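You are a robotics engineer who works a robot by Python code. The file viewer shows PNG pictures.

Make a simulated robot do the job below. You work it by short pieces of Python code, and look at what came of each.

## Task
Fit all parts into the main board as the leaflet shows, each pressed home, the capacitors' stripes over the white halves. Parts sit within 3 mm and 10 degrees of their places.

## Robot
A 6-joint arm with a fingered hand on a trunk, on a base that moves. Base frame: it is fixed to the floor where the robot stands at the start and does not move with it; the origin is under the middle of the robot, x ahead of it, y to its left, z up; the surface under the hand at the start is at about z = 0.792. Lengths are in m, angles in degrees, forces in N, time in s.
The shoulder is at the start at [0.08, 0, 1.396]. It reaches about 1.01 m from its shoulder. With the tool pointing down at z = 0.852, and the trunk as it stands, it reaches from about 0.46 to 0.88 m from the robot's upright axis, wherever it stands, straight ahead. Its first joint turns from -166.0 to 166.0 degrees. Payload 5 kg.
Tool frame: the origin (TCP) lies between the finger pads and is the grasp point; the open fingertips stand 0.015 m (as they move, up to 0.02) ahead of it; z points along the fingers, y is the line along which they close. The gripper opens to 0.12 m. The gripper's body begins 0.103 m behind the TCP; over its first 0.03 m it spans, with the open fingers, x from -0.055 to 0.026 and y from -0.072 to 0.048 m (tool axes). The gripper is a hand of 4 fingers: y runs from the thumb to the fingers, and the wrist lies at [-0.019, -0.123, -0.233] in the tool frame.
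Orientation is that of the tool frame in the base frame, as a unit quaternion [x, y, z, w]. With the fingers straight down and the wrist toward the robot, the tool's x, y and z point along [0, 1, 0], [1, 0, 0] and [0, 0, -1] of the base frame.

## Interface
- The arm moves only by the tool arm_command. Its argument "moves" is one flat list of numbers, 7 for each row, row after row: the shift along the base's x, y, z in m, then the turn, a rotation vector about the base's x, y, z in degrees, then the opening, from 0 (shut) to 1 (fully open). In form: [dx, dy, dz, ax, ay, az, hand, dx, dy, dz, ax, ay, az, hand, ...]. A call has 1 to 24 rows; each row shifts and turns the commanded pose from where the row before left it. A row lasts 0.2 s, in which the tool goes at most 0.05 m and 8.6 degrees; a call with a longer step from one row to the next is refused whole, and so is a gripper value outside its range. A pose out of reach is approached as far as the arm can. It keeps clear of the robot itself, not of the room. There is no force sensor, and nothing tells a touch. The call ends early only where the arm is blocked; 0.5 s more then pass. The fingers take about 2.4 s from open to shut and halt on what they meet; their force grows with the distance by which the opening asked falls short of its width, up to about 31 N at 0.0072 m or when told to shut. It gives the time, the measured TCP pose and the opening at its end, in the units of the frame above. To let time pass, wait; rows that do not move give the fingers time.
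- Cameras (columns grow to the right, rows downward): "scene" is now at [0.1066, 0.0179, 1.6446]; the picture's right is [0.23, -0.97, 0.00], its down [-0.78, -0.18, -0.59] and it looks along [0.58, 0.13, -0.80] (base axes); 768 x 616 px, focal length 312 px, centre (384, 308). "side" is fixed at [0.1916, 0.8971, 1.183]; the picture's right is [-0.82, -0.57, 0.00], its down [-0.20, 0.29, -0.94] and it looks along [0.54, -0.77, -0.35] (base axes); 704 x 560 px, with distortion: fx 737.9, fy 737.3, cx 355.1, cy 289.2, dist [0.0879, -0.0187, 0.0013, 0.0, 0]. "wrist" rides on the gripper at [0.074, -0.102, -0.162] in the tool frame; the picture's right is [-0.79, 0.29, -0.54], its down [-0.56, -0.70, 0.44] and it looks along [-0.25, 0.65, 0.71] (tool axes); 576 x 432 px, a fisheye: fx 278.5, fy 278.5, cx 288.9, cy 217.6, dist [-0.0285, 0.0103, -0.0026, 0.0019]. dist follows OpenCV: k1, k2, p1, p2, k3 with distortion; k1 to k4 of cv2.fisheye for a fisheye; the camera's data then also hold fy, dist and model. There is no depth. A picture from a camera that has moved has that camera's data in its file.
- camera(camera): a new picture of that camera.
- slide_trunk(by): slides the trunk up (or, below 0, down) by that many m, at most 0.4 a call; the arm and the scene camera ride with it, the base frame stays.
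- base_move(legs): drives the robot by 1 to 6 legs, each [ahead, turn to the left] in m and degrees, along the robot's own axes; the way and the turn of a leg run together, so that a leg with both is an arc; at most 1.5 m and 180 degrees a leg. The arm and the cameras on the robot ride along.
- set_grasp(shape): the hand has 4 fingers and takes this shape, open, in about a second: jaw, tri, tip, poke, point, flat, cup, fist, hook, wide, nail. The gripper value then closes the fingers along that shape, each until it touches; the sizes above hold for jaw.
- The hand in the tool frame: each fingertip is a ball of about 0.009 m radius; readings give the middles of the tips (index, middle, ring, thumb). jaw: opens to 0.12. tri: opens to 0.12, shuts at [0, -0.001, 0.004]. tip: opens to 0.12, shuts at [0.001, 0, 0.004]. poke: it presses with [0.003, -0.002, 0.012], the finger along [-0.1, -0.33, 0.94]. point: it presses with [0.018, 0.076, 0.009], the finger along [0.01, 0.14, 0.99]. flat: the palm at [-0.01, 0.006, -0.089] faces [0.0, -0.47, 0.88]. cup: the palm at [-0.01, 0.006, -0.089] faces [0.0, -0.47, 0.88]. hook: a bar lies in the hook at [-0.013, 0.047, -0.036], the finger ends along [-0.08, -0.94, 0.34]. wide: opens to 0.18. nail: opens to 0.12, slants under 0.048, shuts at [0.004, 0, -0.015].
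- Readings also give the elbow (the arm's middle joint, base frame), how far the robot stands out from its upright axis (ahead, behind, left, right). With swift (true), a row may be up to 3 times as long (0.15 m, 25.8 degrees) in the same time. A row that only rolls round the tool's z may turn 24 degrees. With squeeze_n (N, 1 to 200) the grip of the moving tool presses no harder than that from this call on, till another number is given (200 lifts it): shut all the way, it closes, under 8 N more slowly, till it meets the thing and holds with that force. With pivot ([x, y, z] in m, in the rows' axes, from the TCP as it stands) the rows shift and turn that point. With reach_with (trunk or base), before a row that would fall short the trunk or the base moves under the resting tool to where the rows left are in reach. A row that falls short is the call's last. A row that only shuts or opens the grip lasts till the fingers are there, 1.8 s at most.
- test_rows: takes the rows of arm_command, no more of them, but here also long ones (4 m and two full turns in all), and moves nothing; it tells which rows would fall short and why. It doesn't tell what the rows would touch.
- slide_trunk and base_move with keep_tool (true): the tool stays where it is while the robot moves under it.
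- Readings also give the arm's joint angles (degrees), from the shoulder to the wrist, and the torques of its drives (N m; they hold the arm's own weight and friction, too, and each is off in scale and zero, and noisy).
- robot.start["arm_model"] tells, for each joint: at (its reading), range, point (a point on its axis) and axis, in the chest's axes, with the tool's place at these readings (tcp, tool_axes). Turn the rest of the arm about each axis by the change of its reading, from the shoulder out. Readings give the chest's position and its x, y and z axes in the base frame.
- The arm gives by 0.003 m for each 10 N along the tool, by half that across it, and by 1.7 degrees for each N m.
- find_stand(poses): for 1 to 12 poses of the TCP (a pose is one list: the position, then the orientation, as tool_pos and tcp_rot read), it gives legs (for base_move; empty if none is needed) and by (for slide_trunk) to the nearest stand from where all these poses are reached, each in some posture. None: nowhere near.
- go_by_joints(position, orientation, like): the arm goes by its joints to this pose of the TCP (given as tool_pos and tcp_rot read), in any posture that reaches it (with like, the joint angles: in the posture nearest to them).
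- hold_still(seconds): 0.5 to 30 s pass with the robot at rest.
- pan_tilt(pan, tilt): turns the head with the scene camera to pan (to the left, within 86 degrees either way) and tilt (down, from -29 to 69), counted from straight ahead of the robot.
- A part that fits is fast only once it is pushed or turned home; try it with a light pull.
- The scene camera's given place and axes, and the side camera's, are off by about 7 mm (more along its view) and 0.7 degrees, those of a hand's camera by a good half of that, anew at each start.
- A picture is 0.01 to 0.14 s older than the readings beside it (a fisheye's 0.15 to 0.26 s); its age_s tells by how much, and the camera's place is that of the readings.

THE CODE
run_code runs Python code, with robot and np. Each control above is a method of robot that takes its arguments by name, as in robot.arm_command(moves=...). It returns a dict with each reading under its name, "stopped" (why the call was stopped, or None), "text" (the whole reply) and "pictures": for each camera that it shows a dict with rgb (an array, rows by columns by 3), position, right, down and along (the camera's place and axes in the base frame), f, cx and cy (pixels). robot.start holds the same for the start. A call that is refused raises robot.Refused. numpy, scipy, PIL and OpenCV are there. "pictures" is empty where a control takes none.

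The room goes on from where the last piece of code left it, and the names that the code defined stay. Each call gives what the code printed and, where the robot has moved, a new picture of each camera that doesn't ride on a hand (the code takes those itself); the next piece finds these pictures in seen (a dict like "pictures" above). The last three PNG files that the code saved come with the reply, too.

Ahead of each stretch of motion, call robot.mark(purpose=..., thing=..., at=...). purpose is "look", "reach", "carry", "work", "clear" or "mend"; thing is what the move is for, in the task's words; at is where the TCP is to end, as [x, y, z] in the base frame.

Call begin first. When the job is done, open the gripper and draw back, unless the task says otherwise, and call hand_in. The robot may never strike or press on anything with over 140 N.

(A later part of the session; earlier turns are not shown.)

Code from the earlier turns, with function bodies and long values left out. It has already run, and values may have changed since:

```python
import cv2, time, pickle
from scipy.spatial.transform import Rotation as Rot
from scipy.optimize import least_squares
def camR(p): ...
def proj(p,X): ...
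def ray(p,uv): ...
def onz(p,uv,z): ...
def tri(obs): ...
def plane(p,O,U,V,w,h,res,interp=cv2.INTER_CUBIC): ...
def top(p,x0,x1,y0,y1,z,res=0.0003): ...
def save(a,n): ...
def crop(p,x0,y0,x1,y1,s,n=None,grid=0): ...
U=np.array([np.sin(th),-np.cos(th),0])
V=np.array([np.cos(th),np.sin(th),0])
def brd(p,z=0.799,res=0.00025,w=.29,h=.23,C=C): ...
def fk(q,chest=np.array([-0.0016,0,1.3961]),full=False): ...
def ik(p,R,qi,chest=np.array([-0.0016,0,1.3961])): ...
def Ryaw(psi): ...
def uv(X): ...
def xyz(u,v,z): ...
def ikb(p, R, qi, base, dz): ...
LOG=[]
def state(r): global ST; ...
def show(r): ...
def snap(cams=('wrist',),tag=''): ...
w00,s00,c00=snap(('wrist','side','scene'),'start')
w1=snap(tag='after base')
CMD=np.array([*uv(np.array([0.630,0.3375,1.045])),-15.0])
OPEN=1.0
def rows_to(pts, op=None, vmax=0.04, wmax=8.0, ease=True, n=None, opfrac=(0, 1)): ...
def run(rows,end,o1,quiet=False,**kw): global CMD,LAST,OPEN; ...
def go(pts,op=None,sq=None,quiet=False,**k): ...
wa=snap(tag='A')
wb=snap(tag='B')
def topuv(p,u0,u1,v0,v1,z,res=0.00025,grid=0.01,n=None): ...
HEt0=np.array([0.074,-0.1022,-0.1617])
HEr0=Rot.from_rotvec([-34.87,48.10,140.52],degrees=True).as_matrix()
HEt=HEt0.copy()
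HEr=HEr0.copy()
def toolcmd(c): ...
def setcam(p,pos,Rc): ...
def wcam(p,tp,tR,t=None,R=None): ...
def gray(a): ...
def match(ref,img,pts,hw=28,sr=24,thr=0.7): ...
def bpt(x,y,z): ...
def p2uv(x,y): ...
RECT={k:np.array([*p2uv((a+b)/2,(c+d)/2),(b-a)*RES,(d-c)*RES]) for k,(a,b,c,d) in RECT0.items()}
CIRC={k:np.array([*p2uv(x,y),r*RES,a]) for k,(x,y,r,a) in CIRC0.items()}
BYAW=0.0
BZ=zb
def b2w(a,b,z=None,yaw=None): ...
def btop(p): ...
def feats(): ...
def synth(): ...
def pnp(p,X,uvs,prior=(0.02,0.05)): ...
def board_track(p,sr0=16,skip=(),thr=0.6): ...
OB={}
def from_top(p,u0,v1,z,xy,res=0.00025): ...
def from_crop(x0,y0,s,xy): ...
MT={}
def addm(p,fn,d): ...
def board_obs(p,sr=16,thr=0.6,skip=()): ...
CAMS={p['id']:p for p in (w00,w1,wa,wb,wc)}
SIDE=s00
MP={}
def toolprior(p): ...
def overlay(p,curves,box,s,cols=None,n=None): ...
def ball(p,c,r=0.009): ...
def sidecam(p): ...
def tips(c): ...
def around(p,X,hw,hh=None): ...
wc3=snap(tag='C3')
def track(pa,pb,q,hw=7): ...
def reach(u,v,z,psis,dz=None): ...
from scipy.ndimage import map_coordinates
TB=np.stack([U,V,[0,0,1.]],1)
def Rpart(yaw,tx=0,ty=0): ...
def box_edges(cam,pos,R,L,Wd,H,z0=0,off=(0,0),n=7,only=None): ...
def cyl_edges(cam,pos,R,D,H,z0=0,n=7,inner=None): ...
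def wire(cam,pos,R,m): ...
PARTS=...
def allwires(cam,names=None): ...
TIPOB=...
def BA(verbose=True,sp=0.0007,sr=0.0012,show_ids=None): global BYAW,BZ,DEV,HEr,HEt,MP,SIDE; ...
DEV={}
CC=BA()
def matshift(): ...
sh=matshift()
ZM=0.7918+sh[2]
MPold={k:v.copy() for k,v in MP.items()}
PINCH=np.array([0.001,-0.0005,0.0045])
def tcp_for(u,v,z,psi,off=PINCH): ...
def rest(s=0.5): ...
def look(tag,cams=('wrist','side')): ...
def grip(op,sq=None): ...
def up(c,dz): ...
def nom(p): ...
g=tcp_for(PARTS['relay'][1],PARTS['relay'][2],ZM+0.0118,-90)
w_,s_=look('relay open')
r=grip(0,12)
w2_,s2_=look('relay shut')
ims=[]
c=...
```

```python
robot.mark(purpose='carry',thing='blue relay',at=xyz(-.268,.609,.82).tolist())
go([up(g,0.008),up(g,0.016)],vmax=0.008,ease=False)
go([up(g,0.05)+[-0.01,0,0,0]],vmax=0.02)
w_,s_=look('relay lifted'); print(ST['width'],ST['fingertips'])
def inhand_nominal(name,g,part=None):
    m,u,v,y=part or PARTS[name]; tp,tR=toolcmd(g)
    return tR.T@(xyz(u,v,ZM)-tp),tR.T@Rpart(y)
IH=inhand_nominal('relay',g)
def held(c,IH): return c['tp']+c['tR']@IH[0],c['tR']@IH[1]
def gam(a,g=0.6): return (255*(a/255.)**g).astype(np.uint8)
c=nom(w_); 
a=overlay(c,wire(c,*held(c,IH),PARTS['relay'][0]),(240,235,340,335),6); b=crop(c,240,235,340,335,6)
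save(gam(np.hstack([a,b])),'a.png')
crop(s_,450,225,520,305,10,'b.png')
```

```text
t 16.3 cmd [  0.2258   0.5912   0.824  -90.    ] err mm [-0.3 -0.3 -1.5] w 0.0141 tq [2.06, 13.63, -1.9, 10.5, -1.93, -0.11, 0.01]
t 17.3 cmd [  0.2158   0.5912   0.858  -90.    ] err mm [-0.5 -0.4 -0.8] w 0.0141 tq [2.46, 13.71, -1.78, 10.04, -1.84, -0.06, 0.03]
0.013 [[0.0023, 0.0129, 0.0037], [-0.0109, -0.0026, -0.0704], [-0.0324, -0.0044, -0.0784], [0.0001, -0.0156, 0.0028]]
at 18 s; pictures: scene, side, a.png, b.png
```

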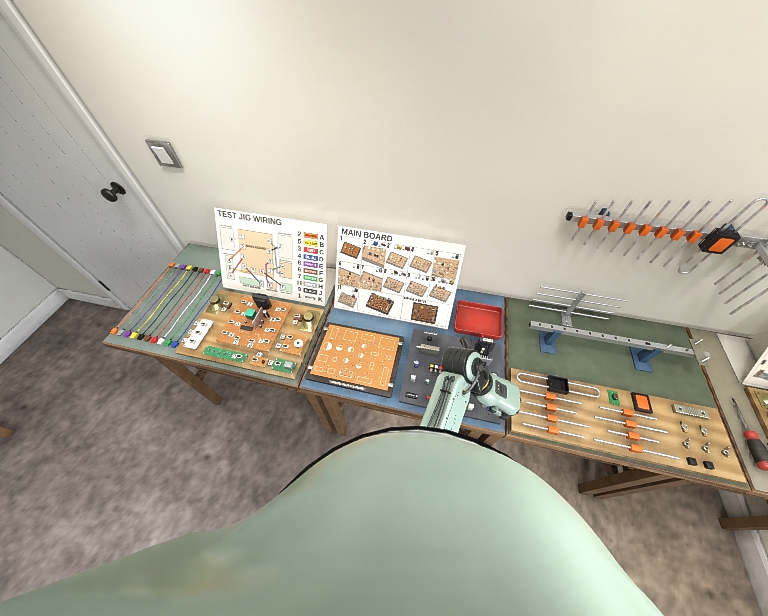

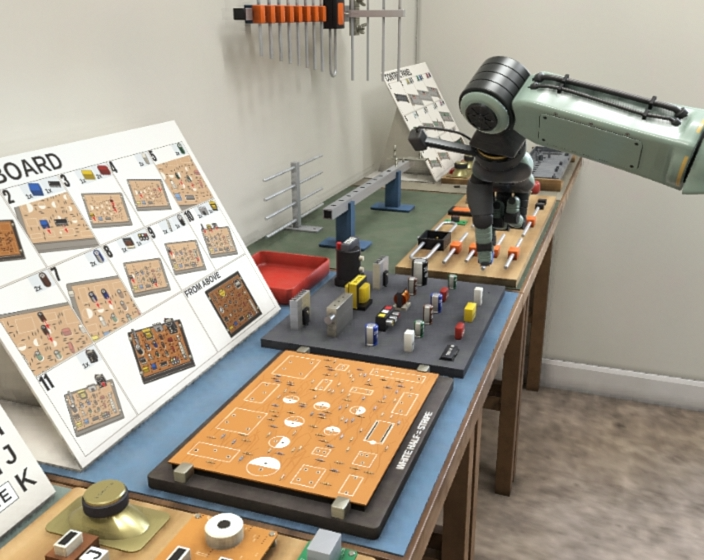

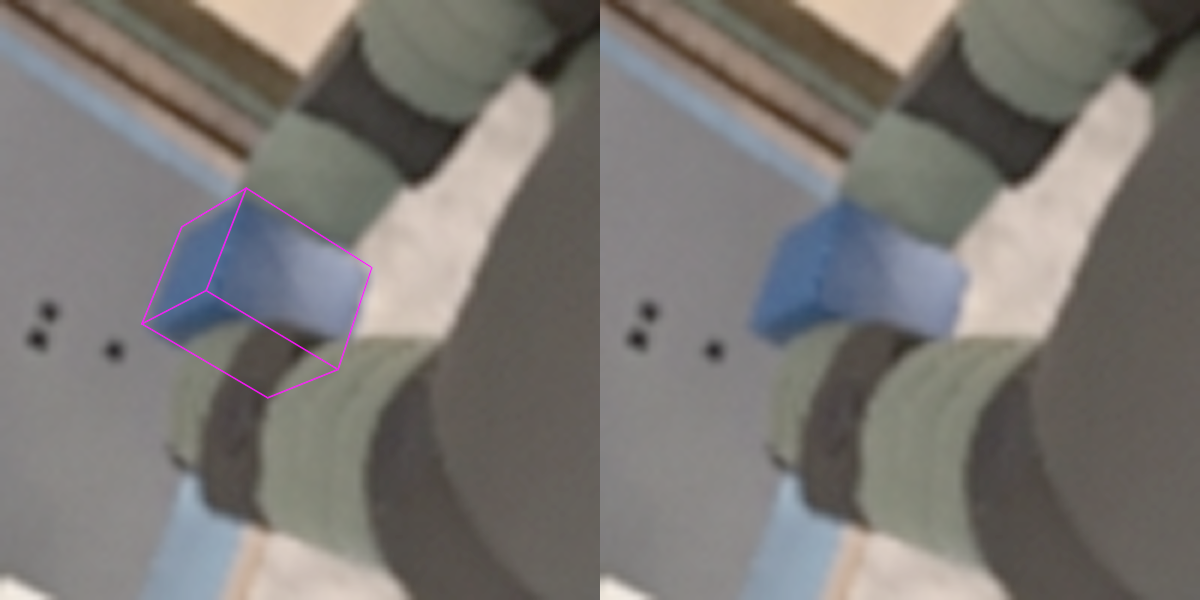

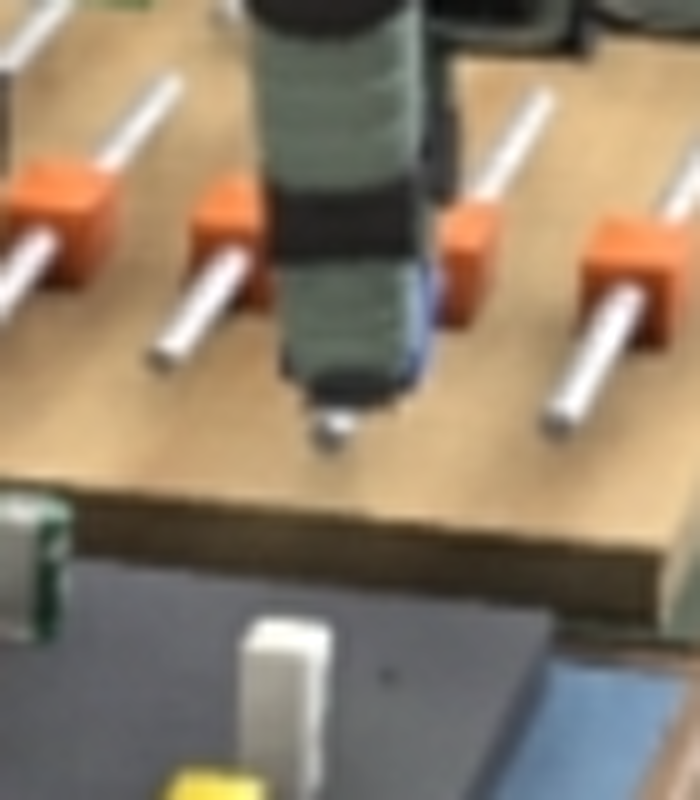

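```python
c=nom(w_); a=topuv(c,0.205,0.245,0.572,0.612,ZM,res=0.00008)
ca=CC[wa['id']]; b=topuv(ca,-0.289,-0.249,0.589,0.629,BZ,res=0.00008)
save(np.hstack([gam(a),b]),'a.png')
plan={'relay':[(.2255,.592,.81,-90),(-.268,.609,.815,180)],'ic':[(-.003,.592,.81,-90),(-.219,.611,.82,90)],
'big':[(.2285,.694,.83,-90),(-.309,.692,.84,90)],'tr':[(.11,.753,.83,-90),(-.245,.748,.84,90)],'fb':[(.195,.799,.855,0),(-.117,.746,.865,0)],
'hs1':[(.02,.802,.83,0),(-.303,.746,.84,90)],'hs2':[(.201,.749,.83,0),(-.185,.756,.84,0)],'tuner':[(.023,.747,.83,0),(-.0985,.629,.84,90)],'av':[(.055,.694,.81,-90),(-.157,.603,.82,-90)],'yellow':[(.115,.592,.81,0),(-.309,.607,.82,0)]}
for dz in (0.068,0.10,0.115):
    print('dz',dz)
    for k,L in plan.items():
        print('  ',k,[(lambda t:(int(t[0]),float(t[1]),t[2][2],t[2][4],t[2][5]))(reach(u,v,z+h,[psi],dz)[0]) for (u,v,z,psi) in L for h in (0,0.05)])
```

```text
dz 0.068
   relay [(-90, 0.0, 95.0, -85.0, 77.0), (-90, 0.0, 103.0, -92.0, 72.0), (180, 0.0, 37.0, -108.0, -149.0), (180, 0.0637, 43.0, -115.0, -146.0)]
   ic [(-90, 0.0, 93.0, -106.0, 105.0), (-90, 0.0, 101.0, -113.0, 100.0), (90, 0.0, 87.0, -85.0, -75.0), (90, 0.0, 95.0, -91.0, -71.0)]
   big [(-90, 0.0, 81.0, -87.0, 79.0), (-90, 0.0, 89.0, -94.0, 74.0), (90, 0.0, 67.0, -78.0, -72.0), (90, 0.0, 75.0, -85.0, -67.0)]
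   tr [(-90, 0.0, 69.0, -92.0, 92.0), (-90, 0.0, 78.0, -99.0, 87.0), (90, 0.0, 57.0, -79.0, -81.0), (90, 0.0, 66.0, -86.0, -75.0)]
   fb [(0, 0.0, 78.0, -62.0, -26.0), (0, 0.0, 86.0, -70.0, -24.0), (0, 0.0, 95.0, -66.0, 17.0), (0, 0.0, 102.0, -74.0, 15.0)]
   hs1 [(0, 0.0, 82.0, -57.0, -3.0), (0, 0.0, 90.0, -66.0, -3.0), (90, 0.0, 51.0, -74.0, -78.0), (90, 0.0, 62.0, -82.0, -72.0)]
   hs2 [(0, 0.0, 83.0, -62.0, -30.0), (0, 0.0, 91.0, -70.0, -27.0), (0, 0.0, 85.0, -63.0, 26.0), (0, 0.0, 93.0, -71.0, 24.0)]
   tuner [(0, 0.0, 92.0, -60.0, -4.0), (0, 0.0, 100.0, -68.0, -4.0), (90, 0.0, 89.0, -97.0, -86.0), (90, 0.0, 97.0, -103.0, -81.0)]
   av [(-90, 0.0, 77.0, -97.0, 98.0), (-90, 0.0, 86.0, -104.0, 93.0), (-90, 0.0, 78.0, -114.0, 121.0), (-90, 0.1197, 89.0, -115.0, 116.0)]
   yellow [(0, 0.0, 107.0, -60.0, -28.0), (0, 0.0, 115.0, -68.0, -26.0), (0, 0.0, 91.0, -71.0, 52.0), (0, 0.0, 99.0, -78.0, 48.0)]
dz 0.1
   relay [(-90, 0.0, 90.0, -81.0, 80.0), (-90, 0.0, 98.0, -88.0, 75.0), (180, 0.0037, 12.0, -93.0, -154.0), (180, 0.0, 43.0, -112.0, -148.0)]
   ic [(-90, 0.0, 87.0, -102.0, 108.0), (-90, 0.0, 96.0, -108.0, 103.0), (90, 0.0, 81.0, -80.0, -79.0), (90, 0.0, 90.0, -87.0, -74.0)]
   big [(-90, 0.0, 75.0, -82.0, 82.0), (-90, 0.0, 84.0, -89.0, 77.0), (90, 0.0, 60.0, -73.0, -75.0), (90, 0.0, 70.0, -80.0, -70.0)]
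   tr [(-90, 0.0, 62.0, -88.0, 96.0), (-90, 0.0, 72.0, -95.0, 90.0), (90, 0.0, 48.0, -74.0, -85.0), (90, 0.0, 61.0, -82.0, -79.0)]
   fb [(0, 0.0, 72.0, -57.0, -28.0), (0, 0.0, 81.0, -65.0, -25.0), (0, 0.0, 90.0, -61.0, 18.0), (0, 0.0, 98.0, -69.0, 16.0)]
   hs1 [(0, 0.0, 76.0, -52.0, -4.0), (0, 0.0, 85.0, -60.0, -3.0), (90, 0.0, 42.0, -68.0, -82.0), (90, 0.0, 56.0, -77.0, -75.0)]
   hs2 [(0, 0.0, 77.0, -57.0, -32.0), (0, 0.0, 86.0, -65.0, -29.0), (0, 0.0, 79.0, -57.0, 28.0), (0, 0.0, 88.0, -66.0, 25.0)]
   tuner [(0, 0.0, 86.0, -54.0, -4.0), (0, 0.0, 95.0, -63.0, -4.0), (90, 0.0, 84.0, -92.0, -90.0), (90, 0.0, 92.0, -99.0, -84.0)]
   av [(-90, 0.0, 71.0, -92.0, 101.0), (-90, 0.0, 81.0, -99.0, 96.0), (-90, 0.0, 72.0, -109.0, 124.0), (-90, 0.0308, 82.0, -115.0, 119.0)]
   yellow [(0, 0.0, 101.0, -55.0, -30.0), (0, 0.0, 110.0, -63.0, -27.0), (0, 0.0, 85.0, -66.0, 55.0), (0, 0.0, 94.0, -73.0, 50.0)]
dz 0.115
   relay [(-90, 0.0, 87.0, -79.0, 82.0), (-90, 0.0, 96.0, -86.0, 76.0), (180, 0.0313, 12.0, -90.0, -155.0), (180, 0.0, 38.0, -108.0, -149.0)]
   ic [(-90, 0.0, 84.0, -99.0, 110.0), (-90, 0.0, 93.0, -106.0, 105.0), (90, 0.0, 78.0, -78.0, -80.0), (90, 0.0, 87.0, -85.0, -75.0)]
   big [(-90, 0.0, 72.0, -80.0, 84.0), (-90, 0.0, 81.0, -87.0, 79.0), (90, 0.0, 56.0, -70.0, -77.0), (90, 0.0, 67.0, -78.0, -71.0)]
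   tr [(-90, 0.0, 59.0, -85.0, 98.0), (-90, 0.0, 70.0, -93.0, 92.0), (90, 0.0, 44.0, -71.0, -87.0), (90, 0.0, 57.0, -79.0, -80.0)]
   fb [(0, 0.0, 69.0, -54.0, -29.0), (0, 0.0, 78.0, -63.0, -26.0), (0, 0.0, 87.0, -59.0, 18.0), (0, 0.0, 95.0, -67.0, 16.0)]
   hs1 [(0, 0.0, 73.0, -49.0, -4.0), (0, 0.0, 82.0, -58.0, -3.0), (90, 0.0, 36.0, -65.0, -85.0), (90, 0.0, 52.0, -74.0, -77.0)]
   hs2 [(0, 0.0, 74.0, -54.0, -33.0), (0, 0.0, 83.0, -62.0, -30.0), (0, 0.0, 77.0, -55.0, 29.0), (0, 0.0, 86.0, -63.0, 26.0)]
   tuner [(0, 0.0, 83.0, -52.0, -5.0), (0, 0.0, 92.0, -60.0, -4.0), (90, 0.0, 81.0, -90.0, -91.0), (90, 0.0, 90.0, -97.0, -86.0)]
   av [(-90, 0.0, 68.0, -90.0, 103.0), (-90, 0.0, 78.0, -97.0, 97.0), (-90, 0.0, 69.0, -107.0, 126.0), (-90, 0.0, 79.0, -114.0, 121.0)]
   yellow [(0, 0.0, 99.0, -53.0, -31.0), (0, 0.0, 108.0, -61.0, -28.0), (0, 0.0, 82.0, -64.0, 56.0), (0, 0.0, 91.0, -71.0, 52.0)]
at 18 s; pictures: a.png
```

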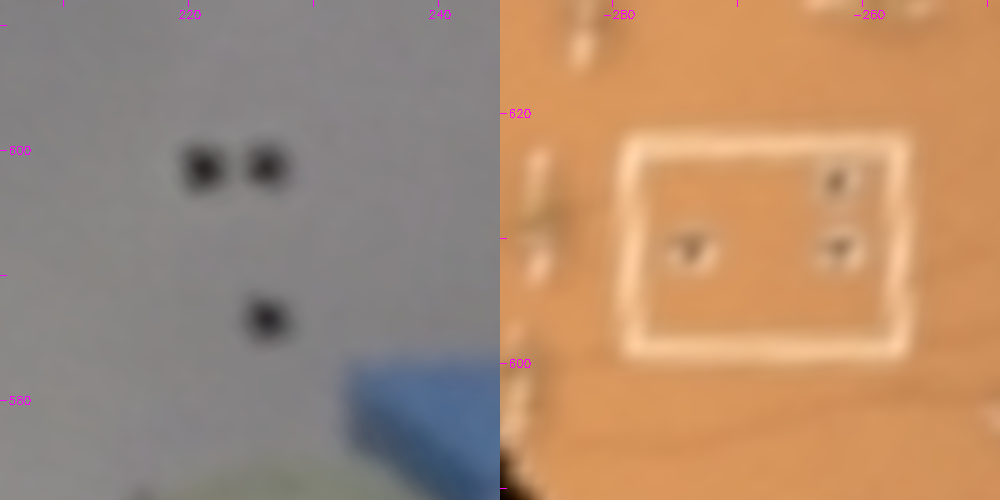

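```python
def test(pts,**k):
    Pn=np.array([CMD]+[list(p) for p in pts],float); rows=[]
    for d in np.diff(Pn,axis=0):
        n=max(1,int(np.ceil(abs(d[3])/30)))
        for i in range(n): rows+= [*xyz(*d[:3]/n),0,0,d[3]/n,OPEN]
    return robot.test_rows(moves=[float(x) for x in rows])['text']
A_=[-0.16,0.61,0.86,15]; B_=[-0.255,0.609,0.85,100]; C_=[-0.268,0.609,0.838,180]
print(test([A_,B_,C_,up(C_,-0.026)]))
r=go([A_],vmax=0.04)
w_,s_=look('relay transit'); print(ST['width'],ST['fingertips'])
c,ob=board_track(nom(w_),12); print(len(ob)); OB[w_['id']]=ob; CAMS[w_['id']]=w_
CC=BA(); c=CC[w_['id']]
S_=sidecam(s_); pos,R=held(c,IH)
bx=around(S_,pos,30); a=overlay(S_,wire(S_,pos,R,PARTS['relay'][0])+[ball(S_,t) for t in tips(c)],bx,10); save(np.hstack([a,crop(S_,*bx,10)]),'b.png')
crop(w_,0,0,576,432,2,'a.png')
a=overlay(c,wire(c,*held(c,IH),PARTS['relay'][0]),(250,245,330,325),7); b=crop(c,250,245,330,325,7); save(gam(np.hstack([a,b]),.8),'c.png')
```

```text
every row is in reach
fingertips at the last pose, as now bent (base frame): [[0.506, 0.411, 0.808], [0.518, 0.428, 0.882], [0.515, 0.45, 0.89], [0.534, 0.421, 0.809]]
t 21.3 cmd [-0.16  0.61  0.86 15.  ] err mm [ 0.2 -1.2  0. ] w 0.0123 tq [2.61, 10.72, -1.9, 11.17, -0.62, 0.97, 0.06]
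0.0111 [[0.0024, 0.0126, 0.0043], [-0.0109, -0.0026, -0.0704], [-0.0324, -0.0044, -0.0784], [0.0014, -0.0149, 0.0023]]
42
HE dt mm [0.92 5.16 1.42] [0.65 0.78 0.43] dr [-0.03  0.14 -0.35] side [-0.7 -4.7  1.5] [ 0.21 -0.12  0.21] yaw,z 0.208 0.8027 0.0006
0 start dev mm [ 0.53  0.13 -0.03] deg [-0.05 -0.03  0.03] rms [('b', 61, 0.08)]
3 after base dev mm [-0.17 -0.32 -0.24] deg [-0.01 -0.02  0.03] rms [('b', 63, 0.1)]
4 A dev mm [ 0.02 -0.29 -0.11] deg [ 0.    0.06 -0.  ] rms [('b', 58, 0.11), ('m', 12, 0.11)]
5 B dev mm [-0.01  1.35  0.52] deg [0.01 0.03 0.08] rms [('m', 26, 0.19)]
10 C3 dev mm [ 0.56 -0.24  0.69] deg [ 0.02  0.   -0.03] rms [('m', 15, 0.1)]
17 relay transit dev mm [-1.17  0.26 -0.5 ] deg [ 0.1  -0.   -0.12] rms [('b', 42, 0.11)]
at 22 s; pictures: scene, side, b.png, a.png, c.png
```

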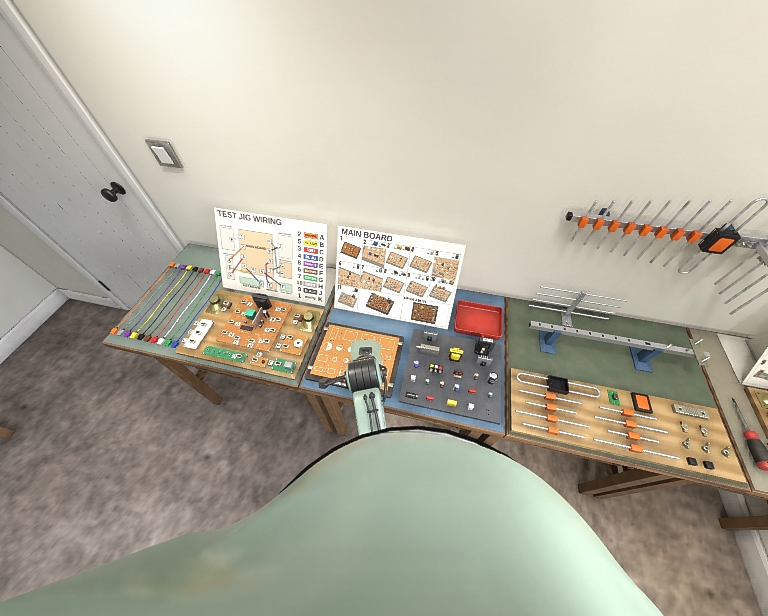

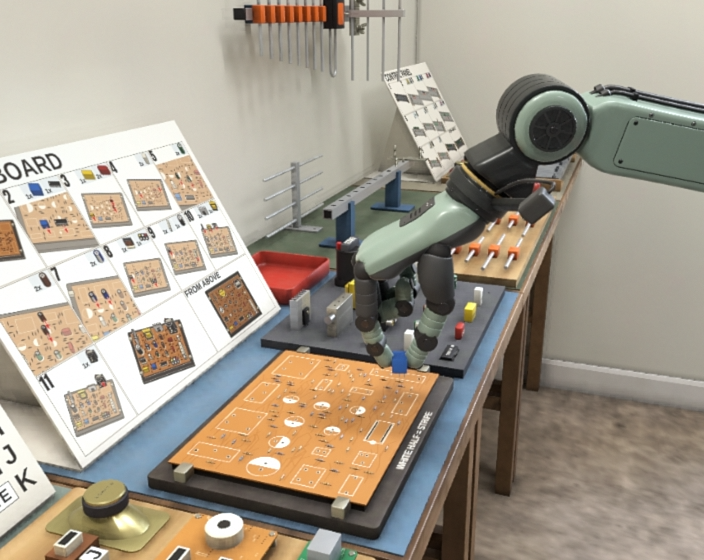

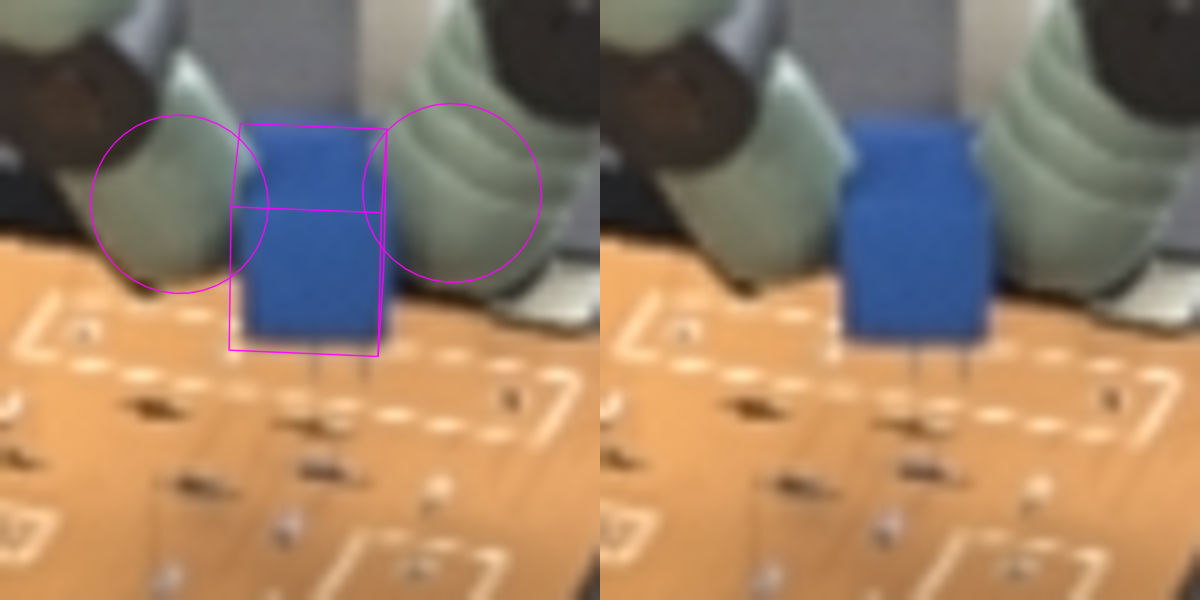

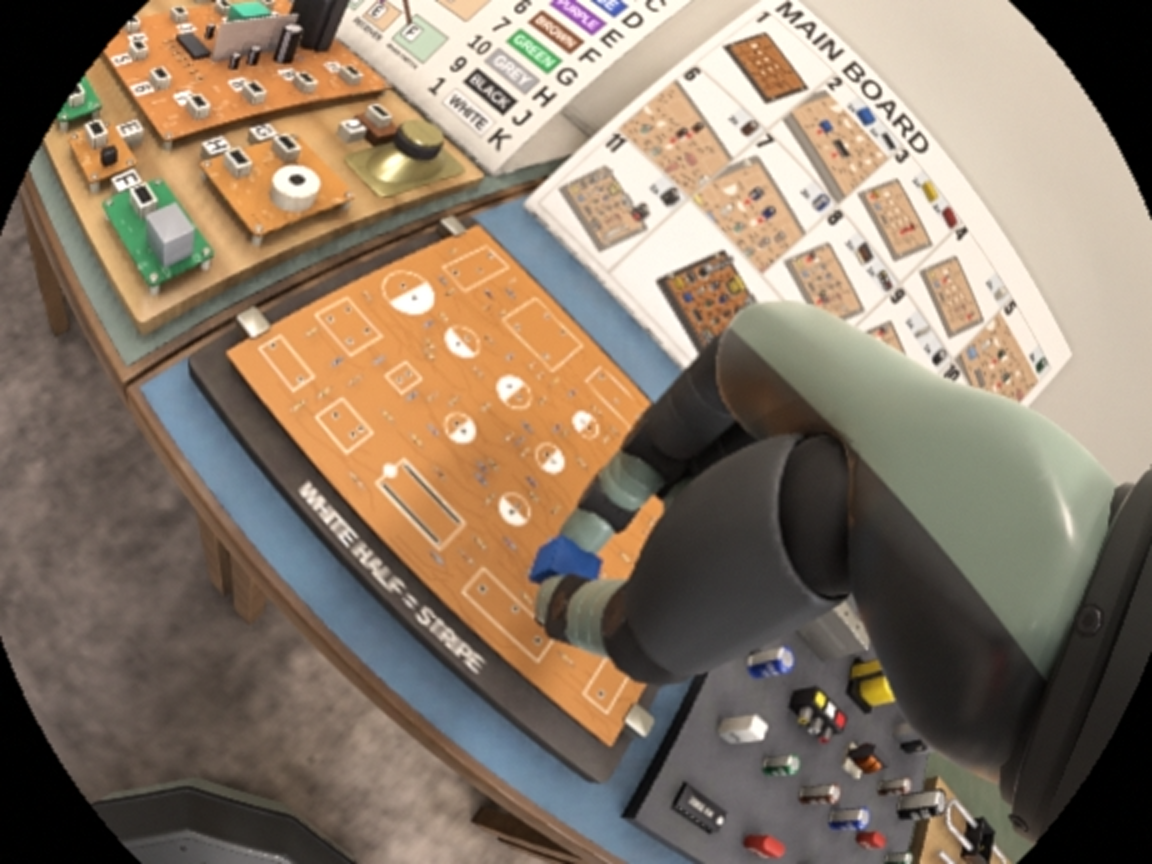

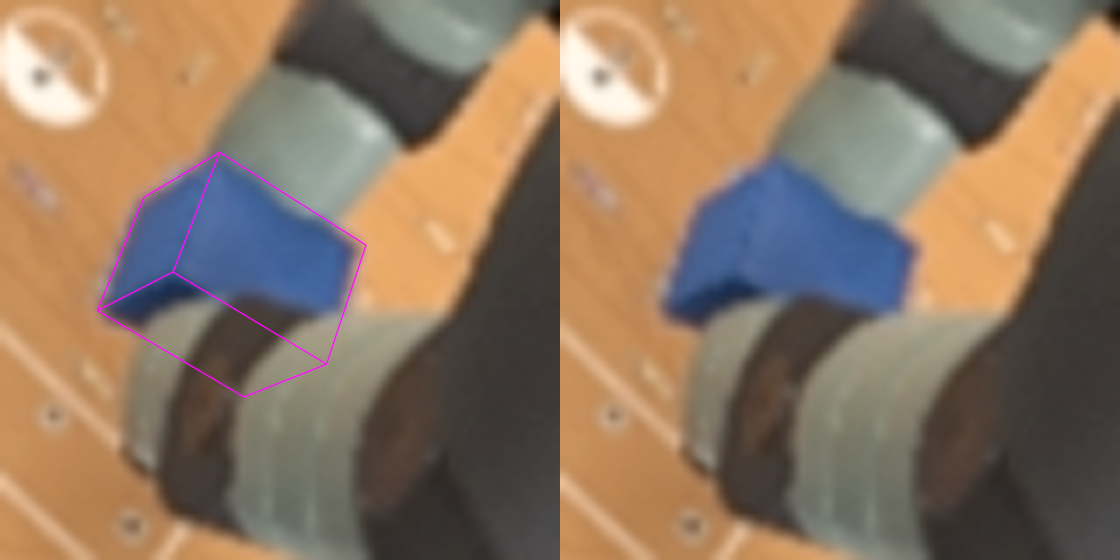

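```python
def c6(c): c=np.array(c,float); return np.r_[c,np.zeros(6-len(c))]
def toolcmd(c):
    c=c6(c); return xyz(*c[:3]),Rot.from_rotvec(np.radians(c[4])*U+np.radians(c[5])*V).as_matrix()@Ryaw(c[3])
CMD=c6(CMD)
def rows_to(pts,op=None,vmax=0.04,wmax=8.0,ease=True,n=None,opfrac=(0,1)):
    Pn=np.array([CMD]+[c6(p) for p in pts],float); dP=np.diff(Pn,axis=0)
    seg=np.maximum(np.linalg.norm(dP[:,:3],axis=1)/vmax,np.linalg.norm(dP[:,3:],axis=1)/wmax)+1e-12
    S=np.r_[0,np.cumsum(seg)]; L=S[-1]
    if ease and L>1.0: N=n or int(np.ceil(L+1)); w=np.ones(N); w[0]=w[-1]=0.5
    else: N=n or max(1,int(np.ceil(L-1e-6))); w=np.ones(N)
    s=np.r_[0,np.cumsum(w)]/w.sum()*L
    Q=np.stack([np.interp(s,S,Pn[:,i]) for i in range(6)],1); o1=OPEN if op is None else op; rows=[]
    for i in range(N):
        (p0,R0_),(p1,R1_)=toolcmd(Q[i]),toolcmd(Q[i+1])
        f=np.clip(((i+1)/N-opfrac[0])/(opfrac[1]-opfrac[0]),0,1)
        rows.append([*(p1-p0),*Rot.from_matrix(R1_@R0_.T).as_rotvec(degrees=True),OPEN+(o1-OPEN)*f])
    return rows,Pn[-1],o1
def run(rows,end,o1,quiet=False,**kw):
    global CMD,OPEN,LAST
    for i in range(0,len(rows),24):
        r=robot.arm_command(moves=[float(x) for row in rows[i:i+24] for x in row],**kw); LAST=r
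        if r['stopped']: print('STOPPED',r['text']); state(r); raise RuntimeError('stopped')
    CMD=c6(end); OPEN=o1; state(r); ST['cmd']=CMD.copy()
    if not quiet: print('t',r['time_s'],'cmd',(CMD[:3]*1000).round(1),CMD[3:].round(1),'err',((uv(np.array(r['tool_pos']))-CMD[:3])*1000).round(1),'w',r['width'],'tq',r['joint torques'],'trunk',r['trunk travel left (down, up)'][1])
    return r
def fingermask(cam,tool,X,rad=0.0105):
    # True where the line of sight to X passes through a finger (tip ball and the link above it)
    T=tool['st']['fingertips']; out=np.zeros(len(X),bool); d=X-cam['position']; Ld=np.linalg.norm(d,axis=1); d=d/Ld[:,None]
    for i,dirn in ((0,np.array([0,.42,-.9])),(3,np.array([0,-.42,-.9]))):
        for s in np.arange(0,0.06,0.004):
            cpt=tool['tp']+tool['tR']@(np.array(T[i])+dirn*s); t=np.clip((cpt-cam['position'])@d.T,0,Ld)
            out|=np.linalg.norm(cam['position']+d*t[:,None]-cpt,axis=1)<rad+min(s,0.02)*0.1
    return out
def model_edges(cam,pos,R,m):
    if m[0]=='box': return box_edges(cam,pos,R,*m[1:4])
    if m[0]=='cyl': return cyl_edges(cam,pos,R,m[1],m[2])
    return m[1](cam,pos,R)
def edge_obs(cam,tool,pos,R,m,rng=2.0,minc=6):
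    im=cam.get('_f')
    if im is None: im=cam['_f']=cv2.GaussianBlur((cam['rgb']/255.)**0.8*255,(0,0),0.5)
    out=[]; ts=np.arange(-rng-.5,rng+.51,0.25)
    for e in model_edges(cam,pos,R,m):
        Xw=pos+e@R.T; q=proj(cam,Xw); tg=np.gradient(q,axis=0); 
        if np.linalg.norm(tg,axis=1).sum()<2: continue
        tg/=np.linalg.norm(tg,axis=1)[:,None]+1e-9; nr=np.stack([-tg[:,1],tg[:,0]],1)
        ok=~fingermask(cam,tool,Xw) if tool is not None else np.ones(len(e),bool)
        for j in np.where(ok)[0]:
            pr=0
            for a in(-.7,0,.7):
                pts=q[j]+ts[:,None]*nr[j]+a*tg[j]
                pr=pr+np.stack([map_coordinates(im[...,c],[pts[:,1],pts[:,0]],order=1,mode='nearest') for c in range(3)],1)/3
            gr=np.linalg.norm(pr[4:]-pr[:-4],axis=1); tt=ts[2:-2]; sc=gr*np.exp(-tt**2/(2*(rng*.9)**2)); k=np.argmax(sc)
            while 0<k<len(gr)-1 and max(gr[k-1],gr[k+1])>gr[k]: k+=1 if gr[k+1]>gr[k-1] else -1
            if k in(0,len(gr)-1) or gr[k]<minc: continue
            t=tt[k]+.25*(gr[k-1]-gr[k+1])/(2*(gr[k-1]-2*gr[k]+gr[k+1])-1e-9)
            out.append([*e[j],*(q[j]+t*nr[j]),*nr[j],min(1,gr[k]/25)])
    return np.array(out).reshape(-1,8)
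def fit_held(views,IH,m,sp=0.0015,sr=3.0,rngs=(2.5,1.8,1.3),extra=()):
    # views: (cam, tool); pose in the tool frame; extra: (cam,tool,point in part frame,pixel,sigma)
    ctr=np.array([0,0,0.7*(m[3] if m[0]=='box' else m[2] if m[0]=='cyl' else m[2])]); x=np.zeros(6)
    def pose(x):
        R=Rot.from_rotvec(x[3:]).as_matrix()@IH[1]; return IH[0]+IH[1]@ctr+x[:3]-R@ctr,R
    srv=np.radians(sr)*np.ones(3)
    if m[0]=='cyl' and not extra: srv[2]=1e-3
    for rng in rngs:
        obs=[edge_obs(c,t,*held(t,pose(x)),m,rng) for c,t in views]
        def f(x,parts=False):
            res=[]
            for (c,t),o in zip(views,obs):
                p_,R_=held(t,pose(x)); res.append((((proj(c,p_+o[:,:3]@R_.T)-o[:,3:5])*o[:,5:7]).sum(1))*(1 if parts else o[:,7]/0.4))
            if parts: return res
            for c,t,X,px,sg in extra:
                p_,R_=held(t,pose(x)); res.append((proj(c,p_+R_@np.array(X))-px)/sg)
            return np.concatenate(res+[x[:3]/sp,x[3:]/srv])
        x=least_squares(f,x,loss='cauchy',f_scale=1.5,x_scale=[.001]*3+[.03]*3).x
    print('fit: shift mm(tool)',(x[:3]*1e3).round(2),'rot deg(tool)',np.degrees(x[3:]).round(1),'n/med',[(len(r),round(float(np.median(abs(r))),2) if len(r) else None) for r in f(x,True)])
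    return pose(x)
def target(name):
    t=RECT[name][:2] if name in RECT else CIRC[name][:2]
    return b2w(np.array(t[0]),np.array(t[1]))
def report(tool,IH,name,yaw):
    p_,R_=held(tool,IH); d=uv(p_-target(name)); Rr=TB.T@R_
    yw=(np.degrees(np.arctan2(Rr[1,0],Rr[0,0]))-yaw-BYAW+180)%360-180
    print(name,'foot off mm (u,v,z)',(d*1e3).round(2),'yaw off',round(yw,1),'lean of axis to u,v deg',np.degrees(Rr[:2,2]).round(1)); return d,yw,np.degrees(Rr[:2,2])
def pics(views,IH,m,n,hw=26,s=8,g=0.85,extra=None):
    cols=[]
    for c,t in views:
        p_,R_=held(t,IH); H=m[3] if m[0]=='box' else m[2]; bx=around(c,p_+R_[:,2]*H*.4,hw)
        cur=(wire(c,p_,R_,m) if m[0] in('box','cyl') else [p_+e@R_.T for e in m[1](c,p_,R_)])
        ex=extra(p_,R_) if extra else []
        cols.append(np.vstack([gam(overlay(c,cur+ex,bx,s,[(255,0,255)]*len(cur)+[(0,255,255)]*len(ex)),g),gam(crop(c,*bx,s),g)]))
    save(np.hstack(cols),n)
m=PARTS['relay'][0]
V1=[(c,c),(S_,c)]
IH1=fit_held(V1,IH,m)
C_=np.array([-0.268,0.609,0.838,180]); tp,tR=toolcmd(C_); C_[:2]+=uv(target('relay')-(tp+tR@IH1[0]))[:2]
go([B_,C_])
w_,s_=look('relay hover'); print(ST['width'],ST['fingertips'],ST['joint angles'])
c,ob=board_track(nom(w_),12); print(len(ob)); OB[w_['id']]=ob; CAMS[w_['id']]=w_
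CC=BA(); c=CC[w_['id']]; S_=sidecam(s_); V2=[(c,c),(S_,c)]
IH2=fit_held(V2,IH1,m); report(c,IH2,'relay',0)
pics(V1+V2,IH2,m,'a.png',hw=22,s=8); crop(w_,0,0,576,432,2,'b.png')
```

```text
fit: shift mm(tool) [ 0.44 -0.85 -0.92] rot deg(tool) [ 0.8 -0.2 -0.6] n/med [(25, 0.24), (34, 0.05)]
t 26.6 cmd [-268.4  607.7  838. ] [180.   0.   0.] err [-0.3 -1.6 -0.6] w 0.0128 tq [2.25, 26.43, -1.9, 8.71, 0.07, -1.53, 0.08] trunk 0.095
0.0128 [[0.0024, 0.0126, 0.0043], [-0.0109, -0.0026, -0.0704], [-0.0324, -0.0044, -0.0784], [-0.0001, -0.0152, 0.0022]] [-30.1, 36.7, 0.0, 44.3, 19.3, -113.0, -147.3]
44
HE dt mm [1.   5.83 1.43] [0.43 0.45 0.4 ] dr [-0.01  0.13 -0.24] side [ 1.1 -3.2  1.9] [ 0.22 -0.11  0.07] yaw,z 0.069 0.8026 0.0005
0 start dev mm [0.39 0.54 0.15] deg [-0.09 -0.04  0.01] rms [('b', 61, 0.09)]
3 after base dev mm [-0.23 -0.06 -0.06] deg [-0.01 -0.01  0.01] rms [('b', 63, 0.11)]
4 A dev mm [-0.17 -0.19 -0.02] deg [ 0.01  0.08 -0.02] rms [('b', 58, 0.12), ('m', 12, 0.12)]
5 B dev mm [-0.28  1.33  0.61] deg [0.02 0.03 0.06] rms [('m', 26, 0.19)]
10 C3 dev mm [ 0.41 -0.28  0.73] deg [ 0.02  0.   -0.04] rms [('m', 15, 0.1)]
17 relay transit dev mm [-1.1   0.3  -0.43] deg [ 0.09  0.03 -0.12] rms [('b', 42, 0.11)]
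19 relay hover dev mm [ 0.45 -0.7  -0.51] deg [-0.04  0.04  0.08] rms [('b', 44, 0.12)]
fit: shift mm(tool) [-0.    0.83 -0.61] rot deg(tool) [ 1.6  0.7 -3. ] n/med [(33, 0.11), (28, 0.37)]
relay foot off mm (u,v,z) [ 0.55 -2.08 20.14] yaw off 3.6 lean of axis to u,v deg [-0.4 -2.4]
at 27 s; pictures: scene, side, a.png, b.png
```

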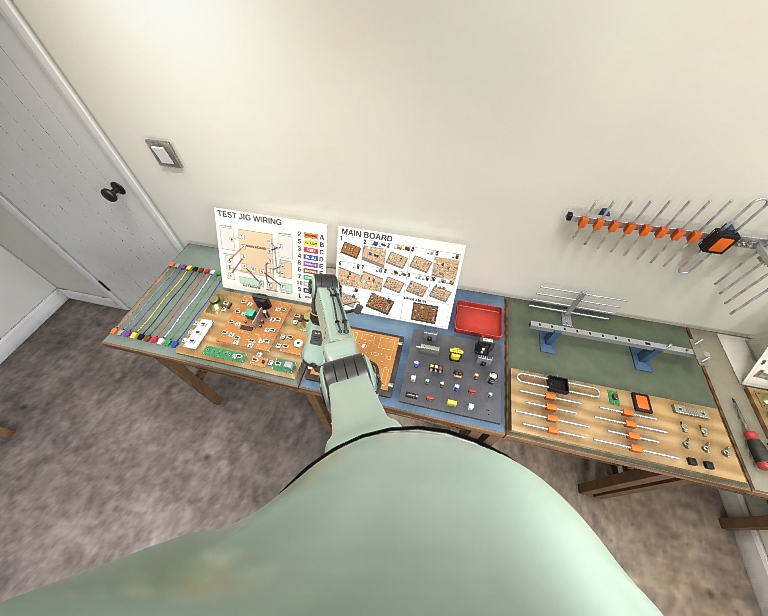

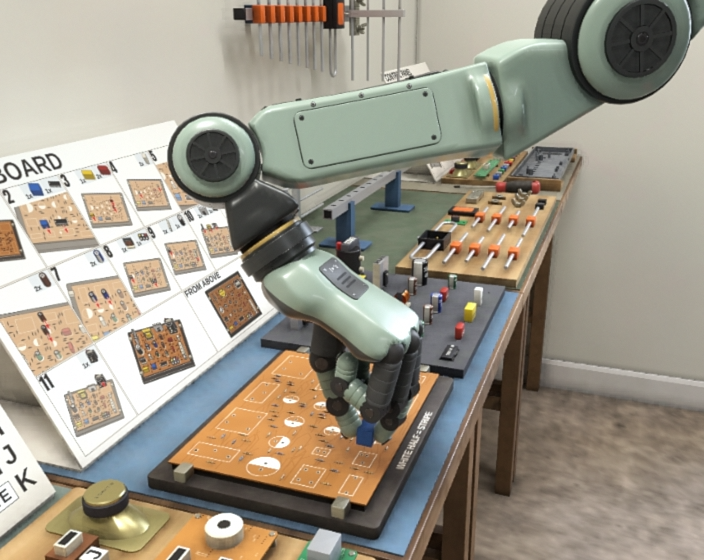

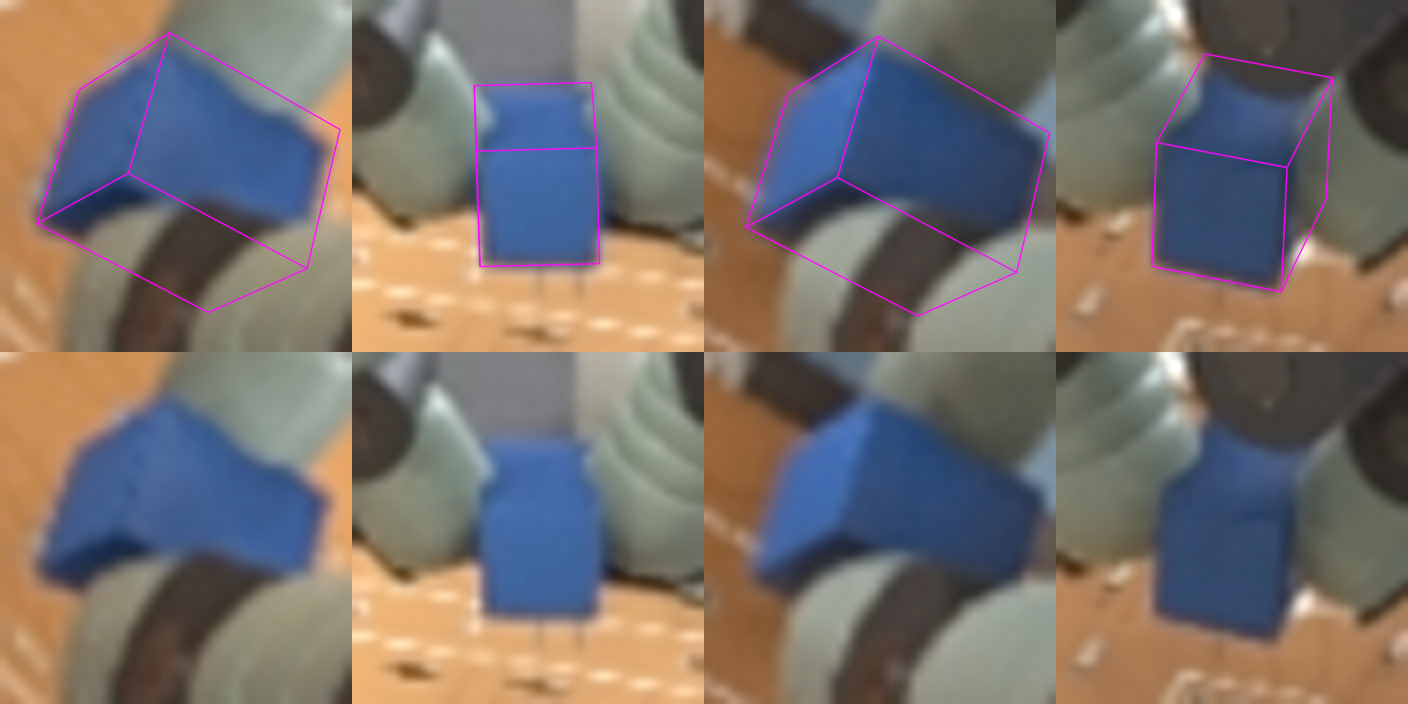

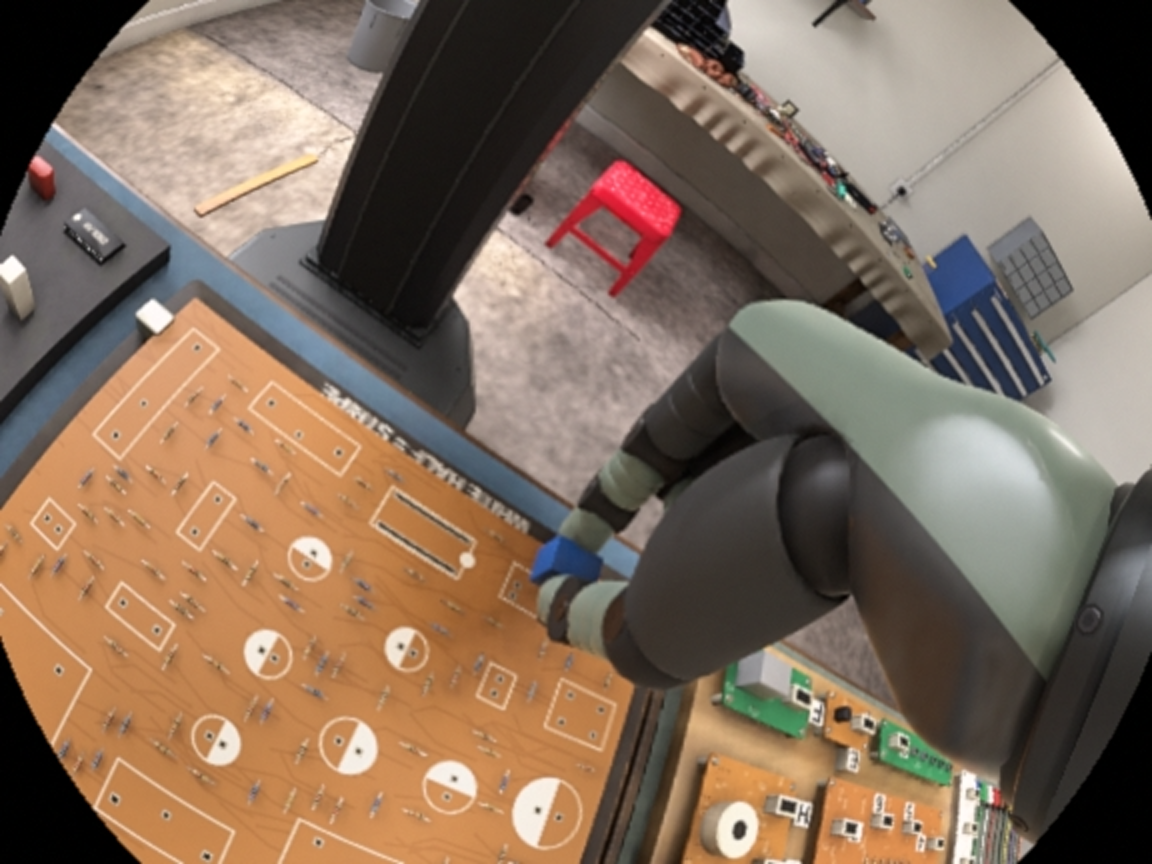

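```python
def fit_held(views,IH,m,sp=0.0015,sr=3.0,rngs=(2.5,1.8,1.3),extra=(),sd=0.0,quiet=False):
    H=m[3] if m[0]=='box' else m[2]; ctr=np.array([0,0,0.7*H]); nd=(len(m)-1) if (sd and m[0] in('box','cyl')) else 0; x=np.zeros(6+nd)
    def pose(x):
        R=Rot.from_rotvec(x[3:6]).as_matrix()@IH[1]; return IH[0]+IH[1]@ctr+x[:3]-R@ctr,R
    def mod(x): return (m[0],*(np.array(m[1:])+x[6:])) if nd else m
    def dims(mm): return np.array(mm[1:4]) if mm[0]=='box' else np.array([mm[1],mm[1],mm[2]])
    srv=np.radians(sr)*np.ones(3)
    if m[0]=='cyl' and not extra: srv[2]=1e-3
    for rng in rngs:
        mc=mod(x); obs=[edge_obs(c,t,*held(t,pose(x)),mc,rng) for c,t in views]
        def f(x,parts=False):
            res=[]; k=dims(mod(x))/dims(mc) if nd else 1
            for (c,t),o in zip(views,obs):
                p_,R_=held(t,pose(x)); res.append((((proj(c,p_+(o[:,:3]*k)@R_.T)-o[:,3:5])*o[:,5:7]).sum(1))*(1 if parts else o[:,7]/0.4))
            if parts: return res
            for c,t,X,px,sg in extra:
                p_,R_=held(t,pose(x)); res.append((proj(c,p_+R_@np.array(X))-px)/sg)
            r=np.concatenate(res); r=np.sign(r)*1.5*np.sqrt(np.log1p((r/1.5)**2))
            return np.concatenate([r,x[:3]/sp,x[3:6]/srv,x[6:]/(sd or 1)])
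        x=least_squares(f,x,x_scale=[.001]*3+[.03]*3+[.001]*nd).x
    if not quiet: print('fit: shift mm(tool)',(x[:3]*1e3).round(2),'rot deg(tool)',np.degrees(x[3:6]).round(1),'dims',(np.array(mod(x)[1:])*1e3).round(2) if nd else '','n/med',[(len(r),round(float(np.median(abs(r))),2) if len(r) else None) for r in f(x,True)])
    return (pose(x),mod(x)) if sd else pose(x)
def recam(i): return CC[i]
c1=CC[17]; V1=[(c1,c1),(sidecam(LOG[18]),c1)]
m=('box',.019,.014,.015)
IH3,m3=fit_held(V1+V2,IH1,m,sd=0.001); report(c,IH3,'relay',0)
IH4=fit_held(V2,IH3,m3); report(c,IH4,'relay',0)
pics(V1+V2,IH3,m3,'a.png',hw=22,s=8)
```

```text
fit: shift mm(tool) [ 0.1   0.84 -0.18] rot deg(tool) [ 1.1  0.4 -1.7] dims [18.93 14.86 16.08] n/med [(26, 0.18), (28, 0.11), (34, 0.27), (27, 0.31)]
relay foot off mm (u,v,z) [ 0.6  -2.2  19.71] yaw off 2.3 lean of axis to u,v deg [-0.1 -1.9]
fit: shift mm(tool) [ 0.04  0.03 -0.2 ] rot deg(tool) [ 0.9  0.3 -0.9] dims  n/med [(34, 0.15), (27, 0.3)]
relay foot off mm (u,v,z) [ 0.7  -2.05 19.91] yaw off 3.2 lean of axis to u,v deg [-0.4 -2.8]
at 27 s; pictures: a.png
```

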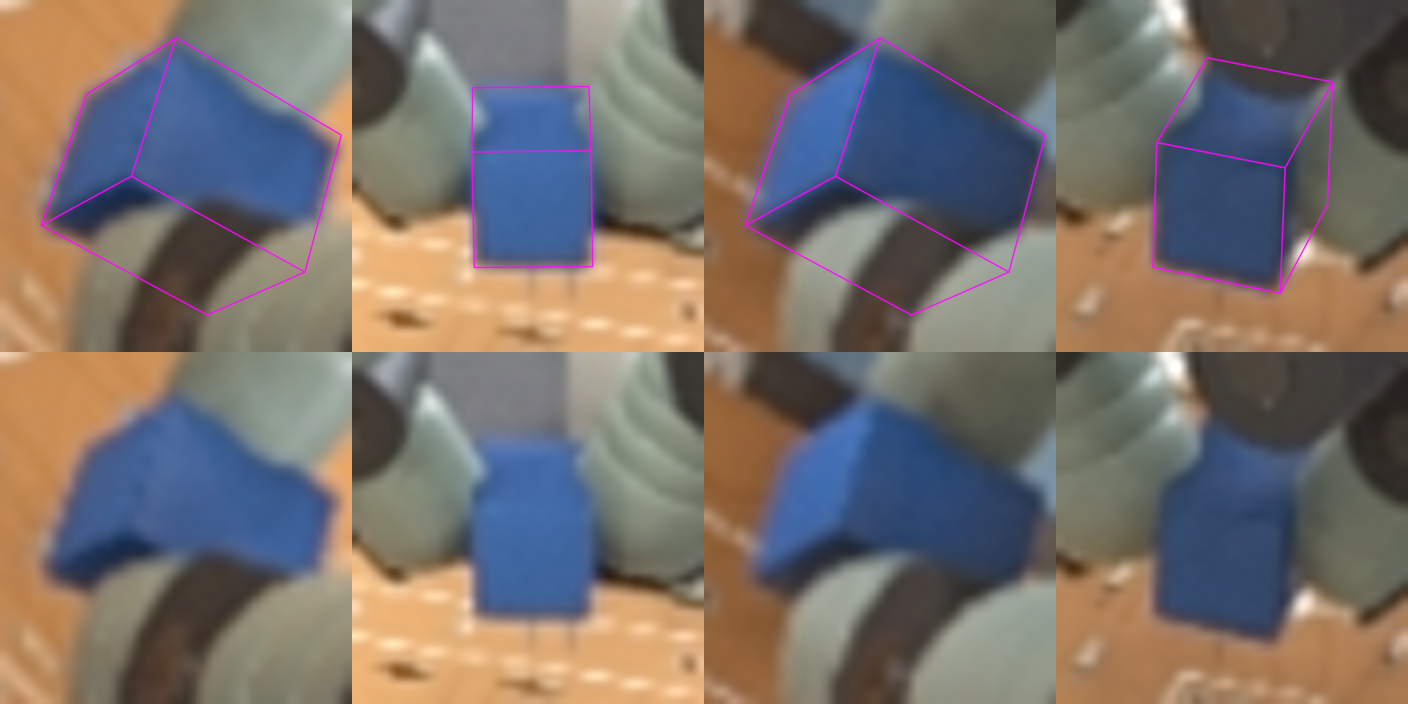

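```python
def pose2cmd(p,R,psi0):
    def f(x): return Rot.from_matrix(toolcmd([0,0,0,*x])[1]@R.T).as_rotvec()
    x=least_squares(f,[psi0,0,0]).x
    return np.array([*uv(p),*x])
def aim(tool,IH,name,yaw,h,gy=1.0,gt=1.0,cmd=None):
    # command that puts the held part's foot h above its place; tool: measured pose at command cmd
    cmd=tool['st']['cmd'] if cmd is None else cmd
    p_,R_=held(tool,IH); Rw=Rpart(yaw+BYAW); rv=Rot.from_matrix(Rw@R_.T).as_rotvec()*[gt,gt,gy]
    dR=Rot.from_rotvec(rv).as_matrix(); Rd=dR@tool['tR']; pd=target(name)+[0,0,h]-Rd@IH[0]
    cp,cR=toolcmd(cmd)
    return pose2cmd(cp+(pd-tool['tp']),dR@cR,cmd[3])
DONE=[]
def locate(w,skip=None):
    # wrist camera and tool pose from the board's print, with the command as a prior
    c,ob=board_track(nom(w),12,skip=tuple(DONE) if skip is None else skip); F=feats(); tp,tR=toolcmd(w['st']['cmd'])
    if len(ob)<3: print('no board'); return nom(w)
    X=np.array([b2w(*F[k]) for k in ob]); o=np.array(list(ob.values()))
    cam=lambda x: wcam(w,tp+x[:3],Rot.from_rotvec(x[3:]).as_matrix()@tR)
    s=least_squares(lambda x:np.r_[((proj(cam(x),X)-o)/0.2).ravel(),x[:3]/0.001,x[3:]/0.002],np.zeros(6),loss='soft_l1',x_scale=.001)
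    c=cam(s.x); print('loc n',len(ob),'dev',(uv(s.x[:3])*1e3).round(2),np.degrees(uv(s.x[3:])).round(2),'rms',np.sqrt(((proj(c,X)-o)**2).mean()).round(2)); w['ob']=ob
    return c
t_=aim(c,IH3,'relay',0,0.0085); print(t_)
go([t_],vmax=0.008)
w_,s_=look('relay low'); c=locate(w_); S_=sidecam(s_); V3=[(c,c),(S_,c)]
IH5=fit_held(V3,IH3,m3,sp=0.0007,sr=1.5); report(c,IH5,'relay',0); report(c,IH3,'relay',0)
def outl(name,z=0):
    if name in RECT:
        u,v,w,h=RECT[name]; return b2w(u+np.array([-1,1,1,-1,-1])*w/2,v+np.array([1,1,-1,-1,1])*h/2)
    u,v,r,a=CIRC[name]; t=np.linspace(0,2*np.pi,30); return b2w(u+r*np.cos(t),v+r*np.sin(t))
def pinsf(L,ln=0.006): return lambda p_,R_:[np.array([p_+R_@[a,b,0],p_+R_@[a,b,-ln]]) for a,b in L]
pics(V3,IH5,m3,'a.png',hw=26,s=10,extra=pinsf([(-.006,0),(.006,0),(.006,.005)]))
```

```text
[ -0.26902438   0.61045107   0.82681605 177.72155759  -1.9138442
   0.20175568]
t 28.1 cmd [-269.   610.5  826.8] [177.7  -1.9   0.2] err [ 0.3 -2.  -0.4] w 0.0128 tq [1.82, 27.43, -2.0, 8.11, 0.15, -1.5, 0.05] trunk 0.095
loc n 42 dev [ 0.27 -1.1  -0.  ] [ 0.27 -0.07  0.  ] rms 0.14
fit: shift mm(tool) [-0.   -0.22 -0.07] rot deg(tool) [ 0.2  0.8 -0.6] dims  n/med [(32, 0.16), (29, 0.31)]
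relay foot off mm (u,v,z) [ 0.02 -0.08  9.08] yaw off 0.5 lean of axis to u,v deg [-0.9 -0.4]
relay foot off mm (u,v,z) [-0.14 -0.33  9.02] yaw off -0.1 lean of axis to u,v deg [-0.1 -0.3]
at 29 s; pictures: scene, side, a.png
```

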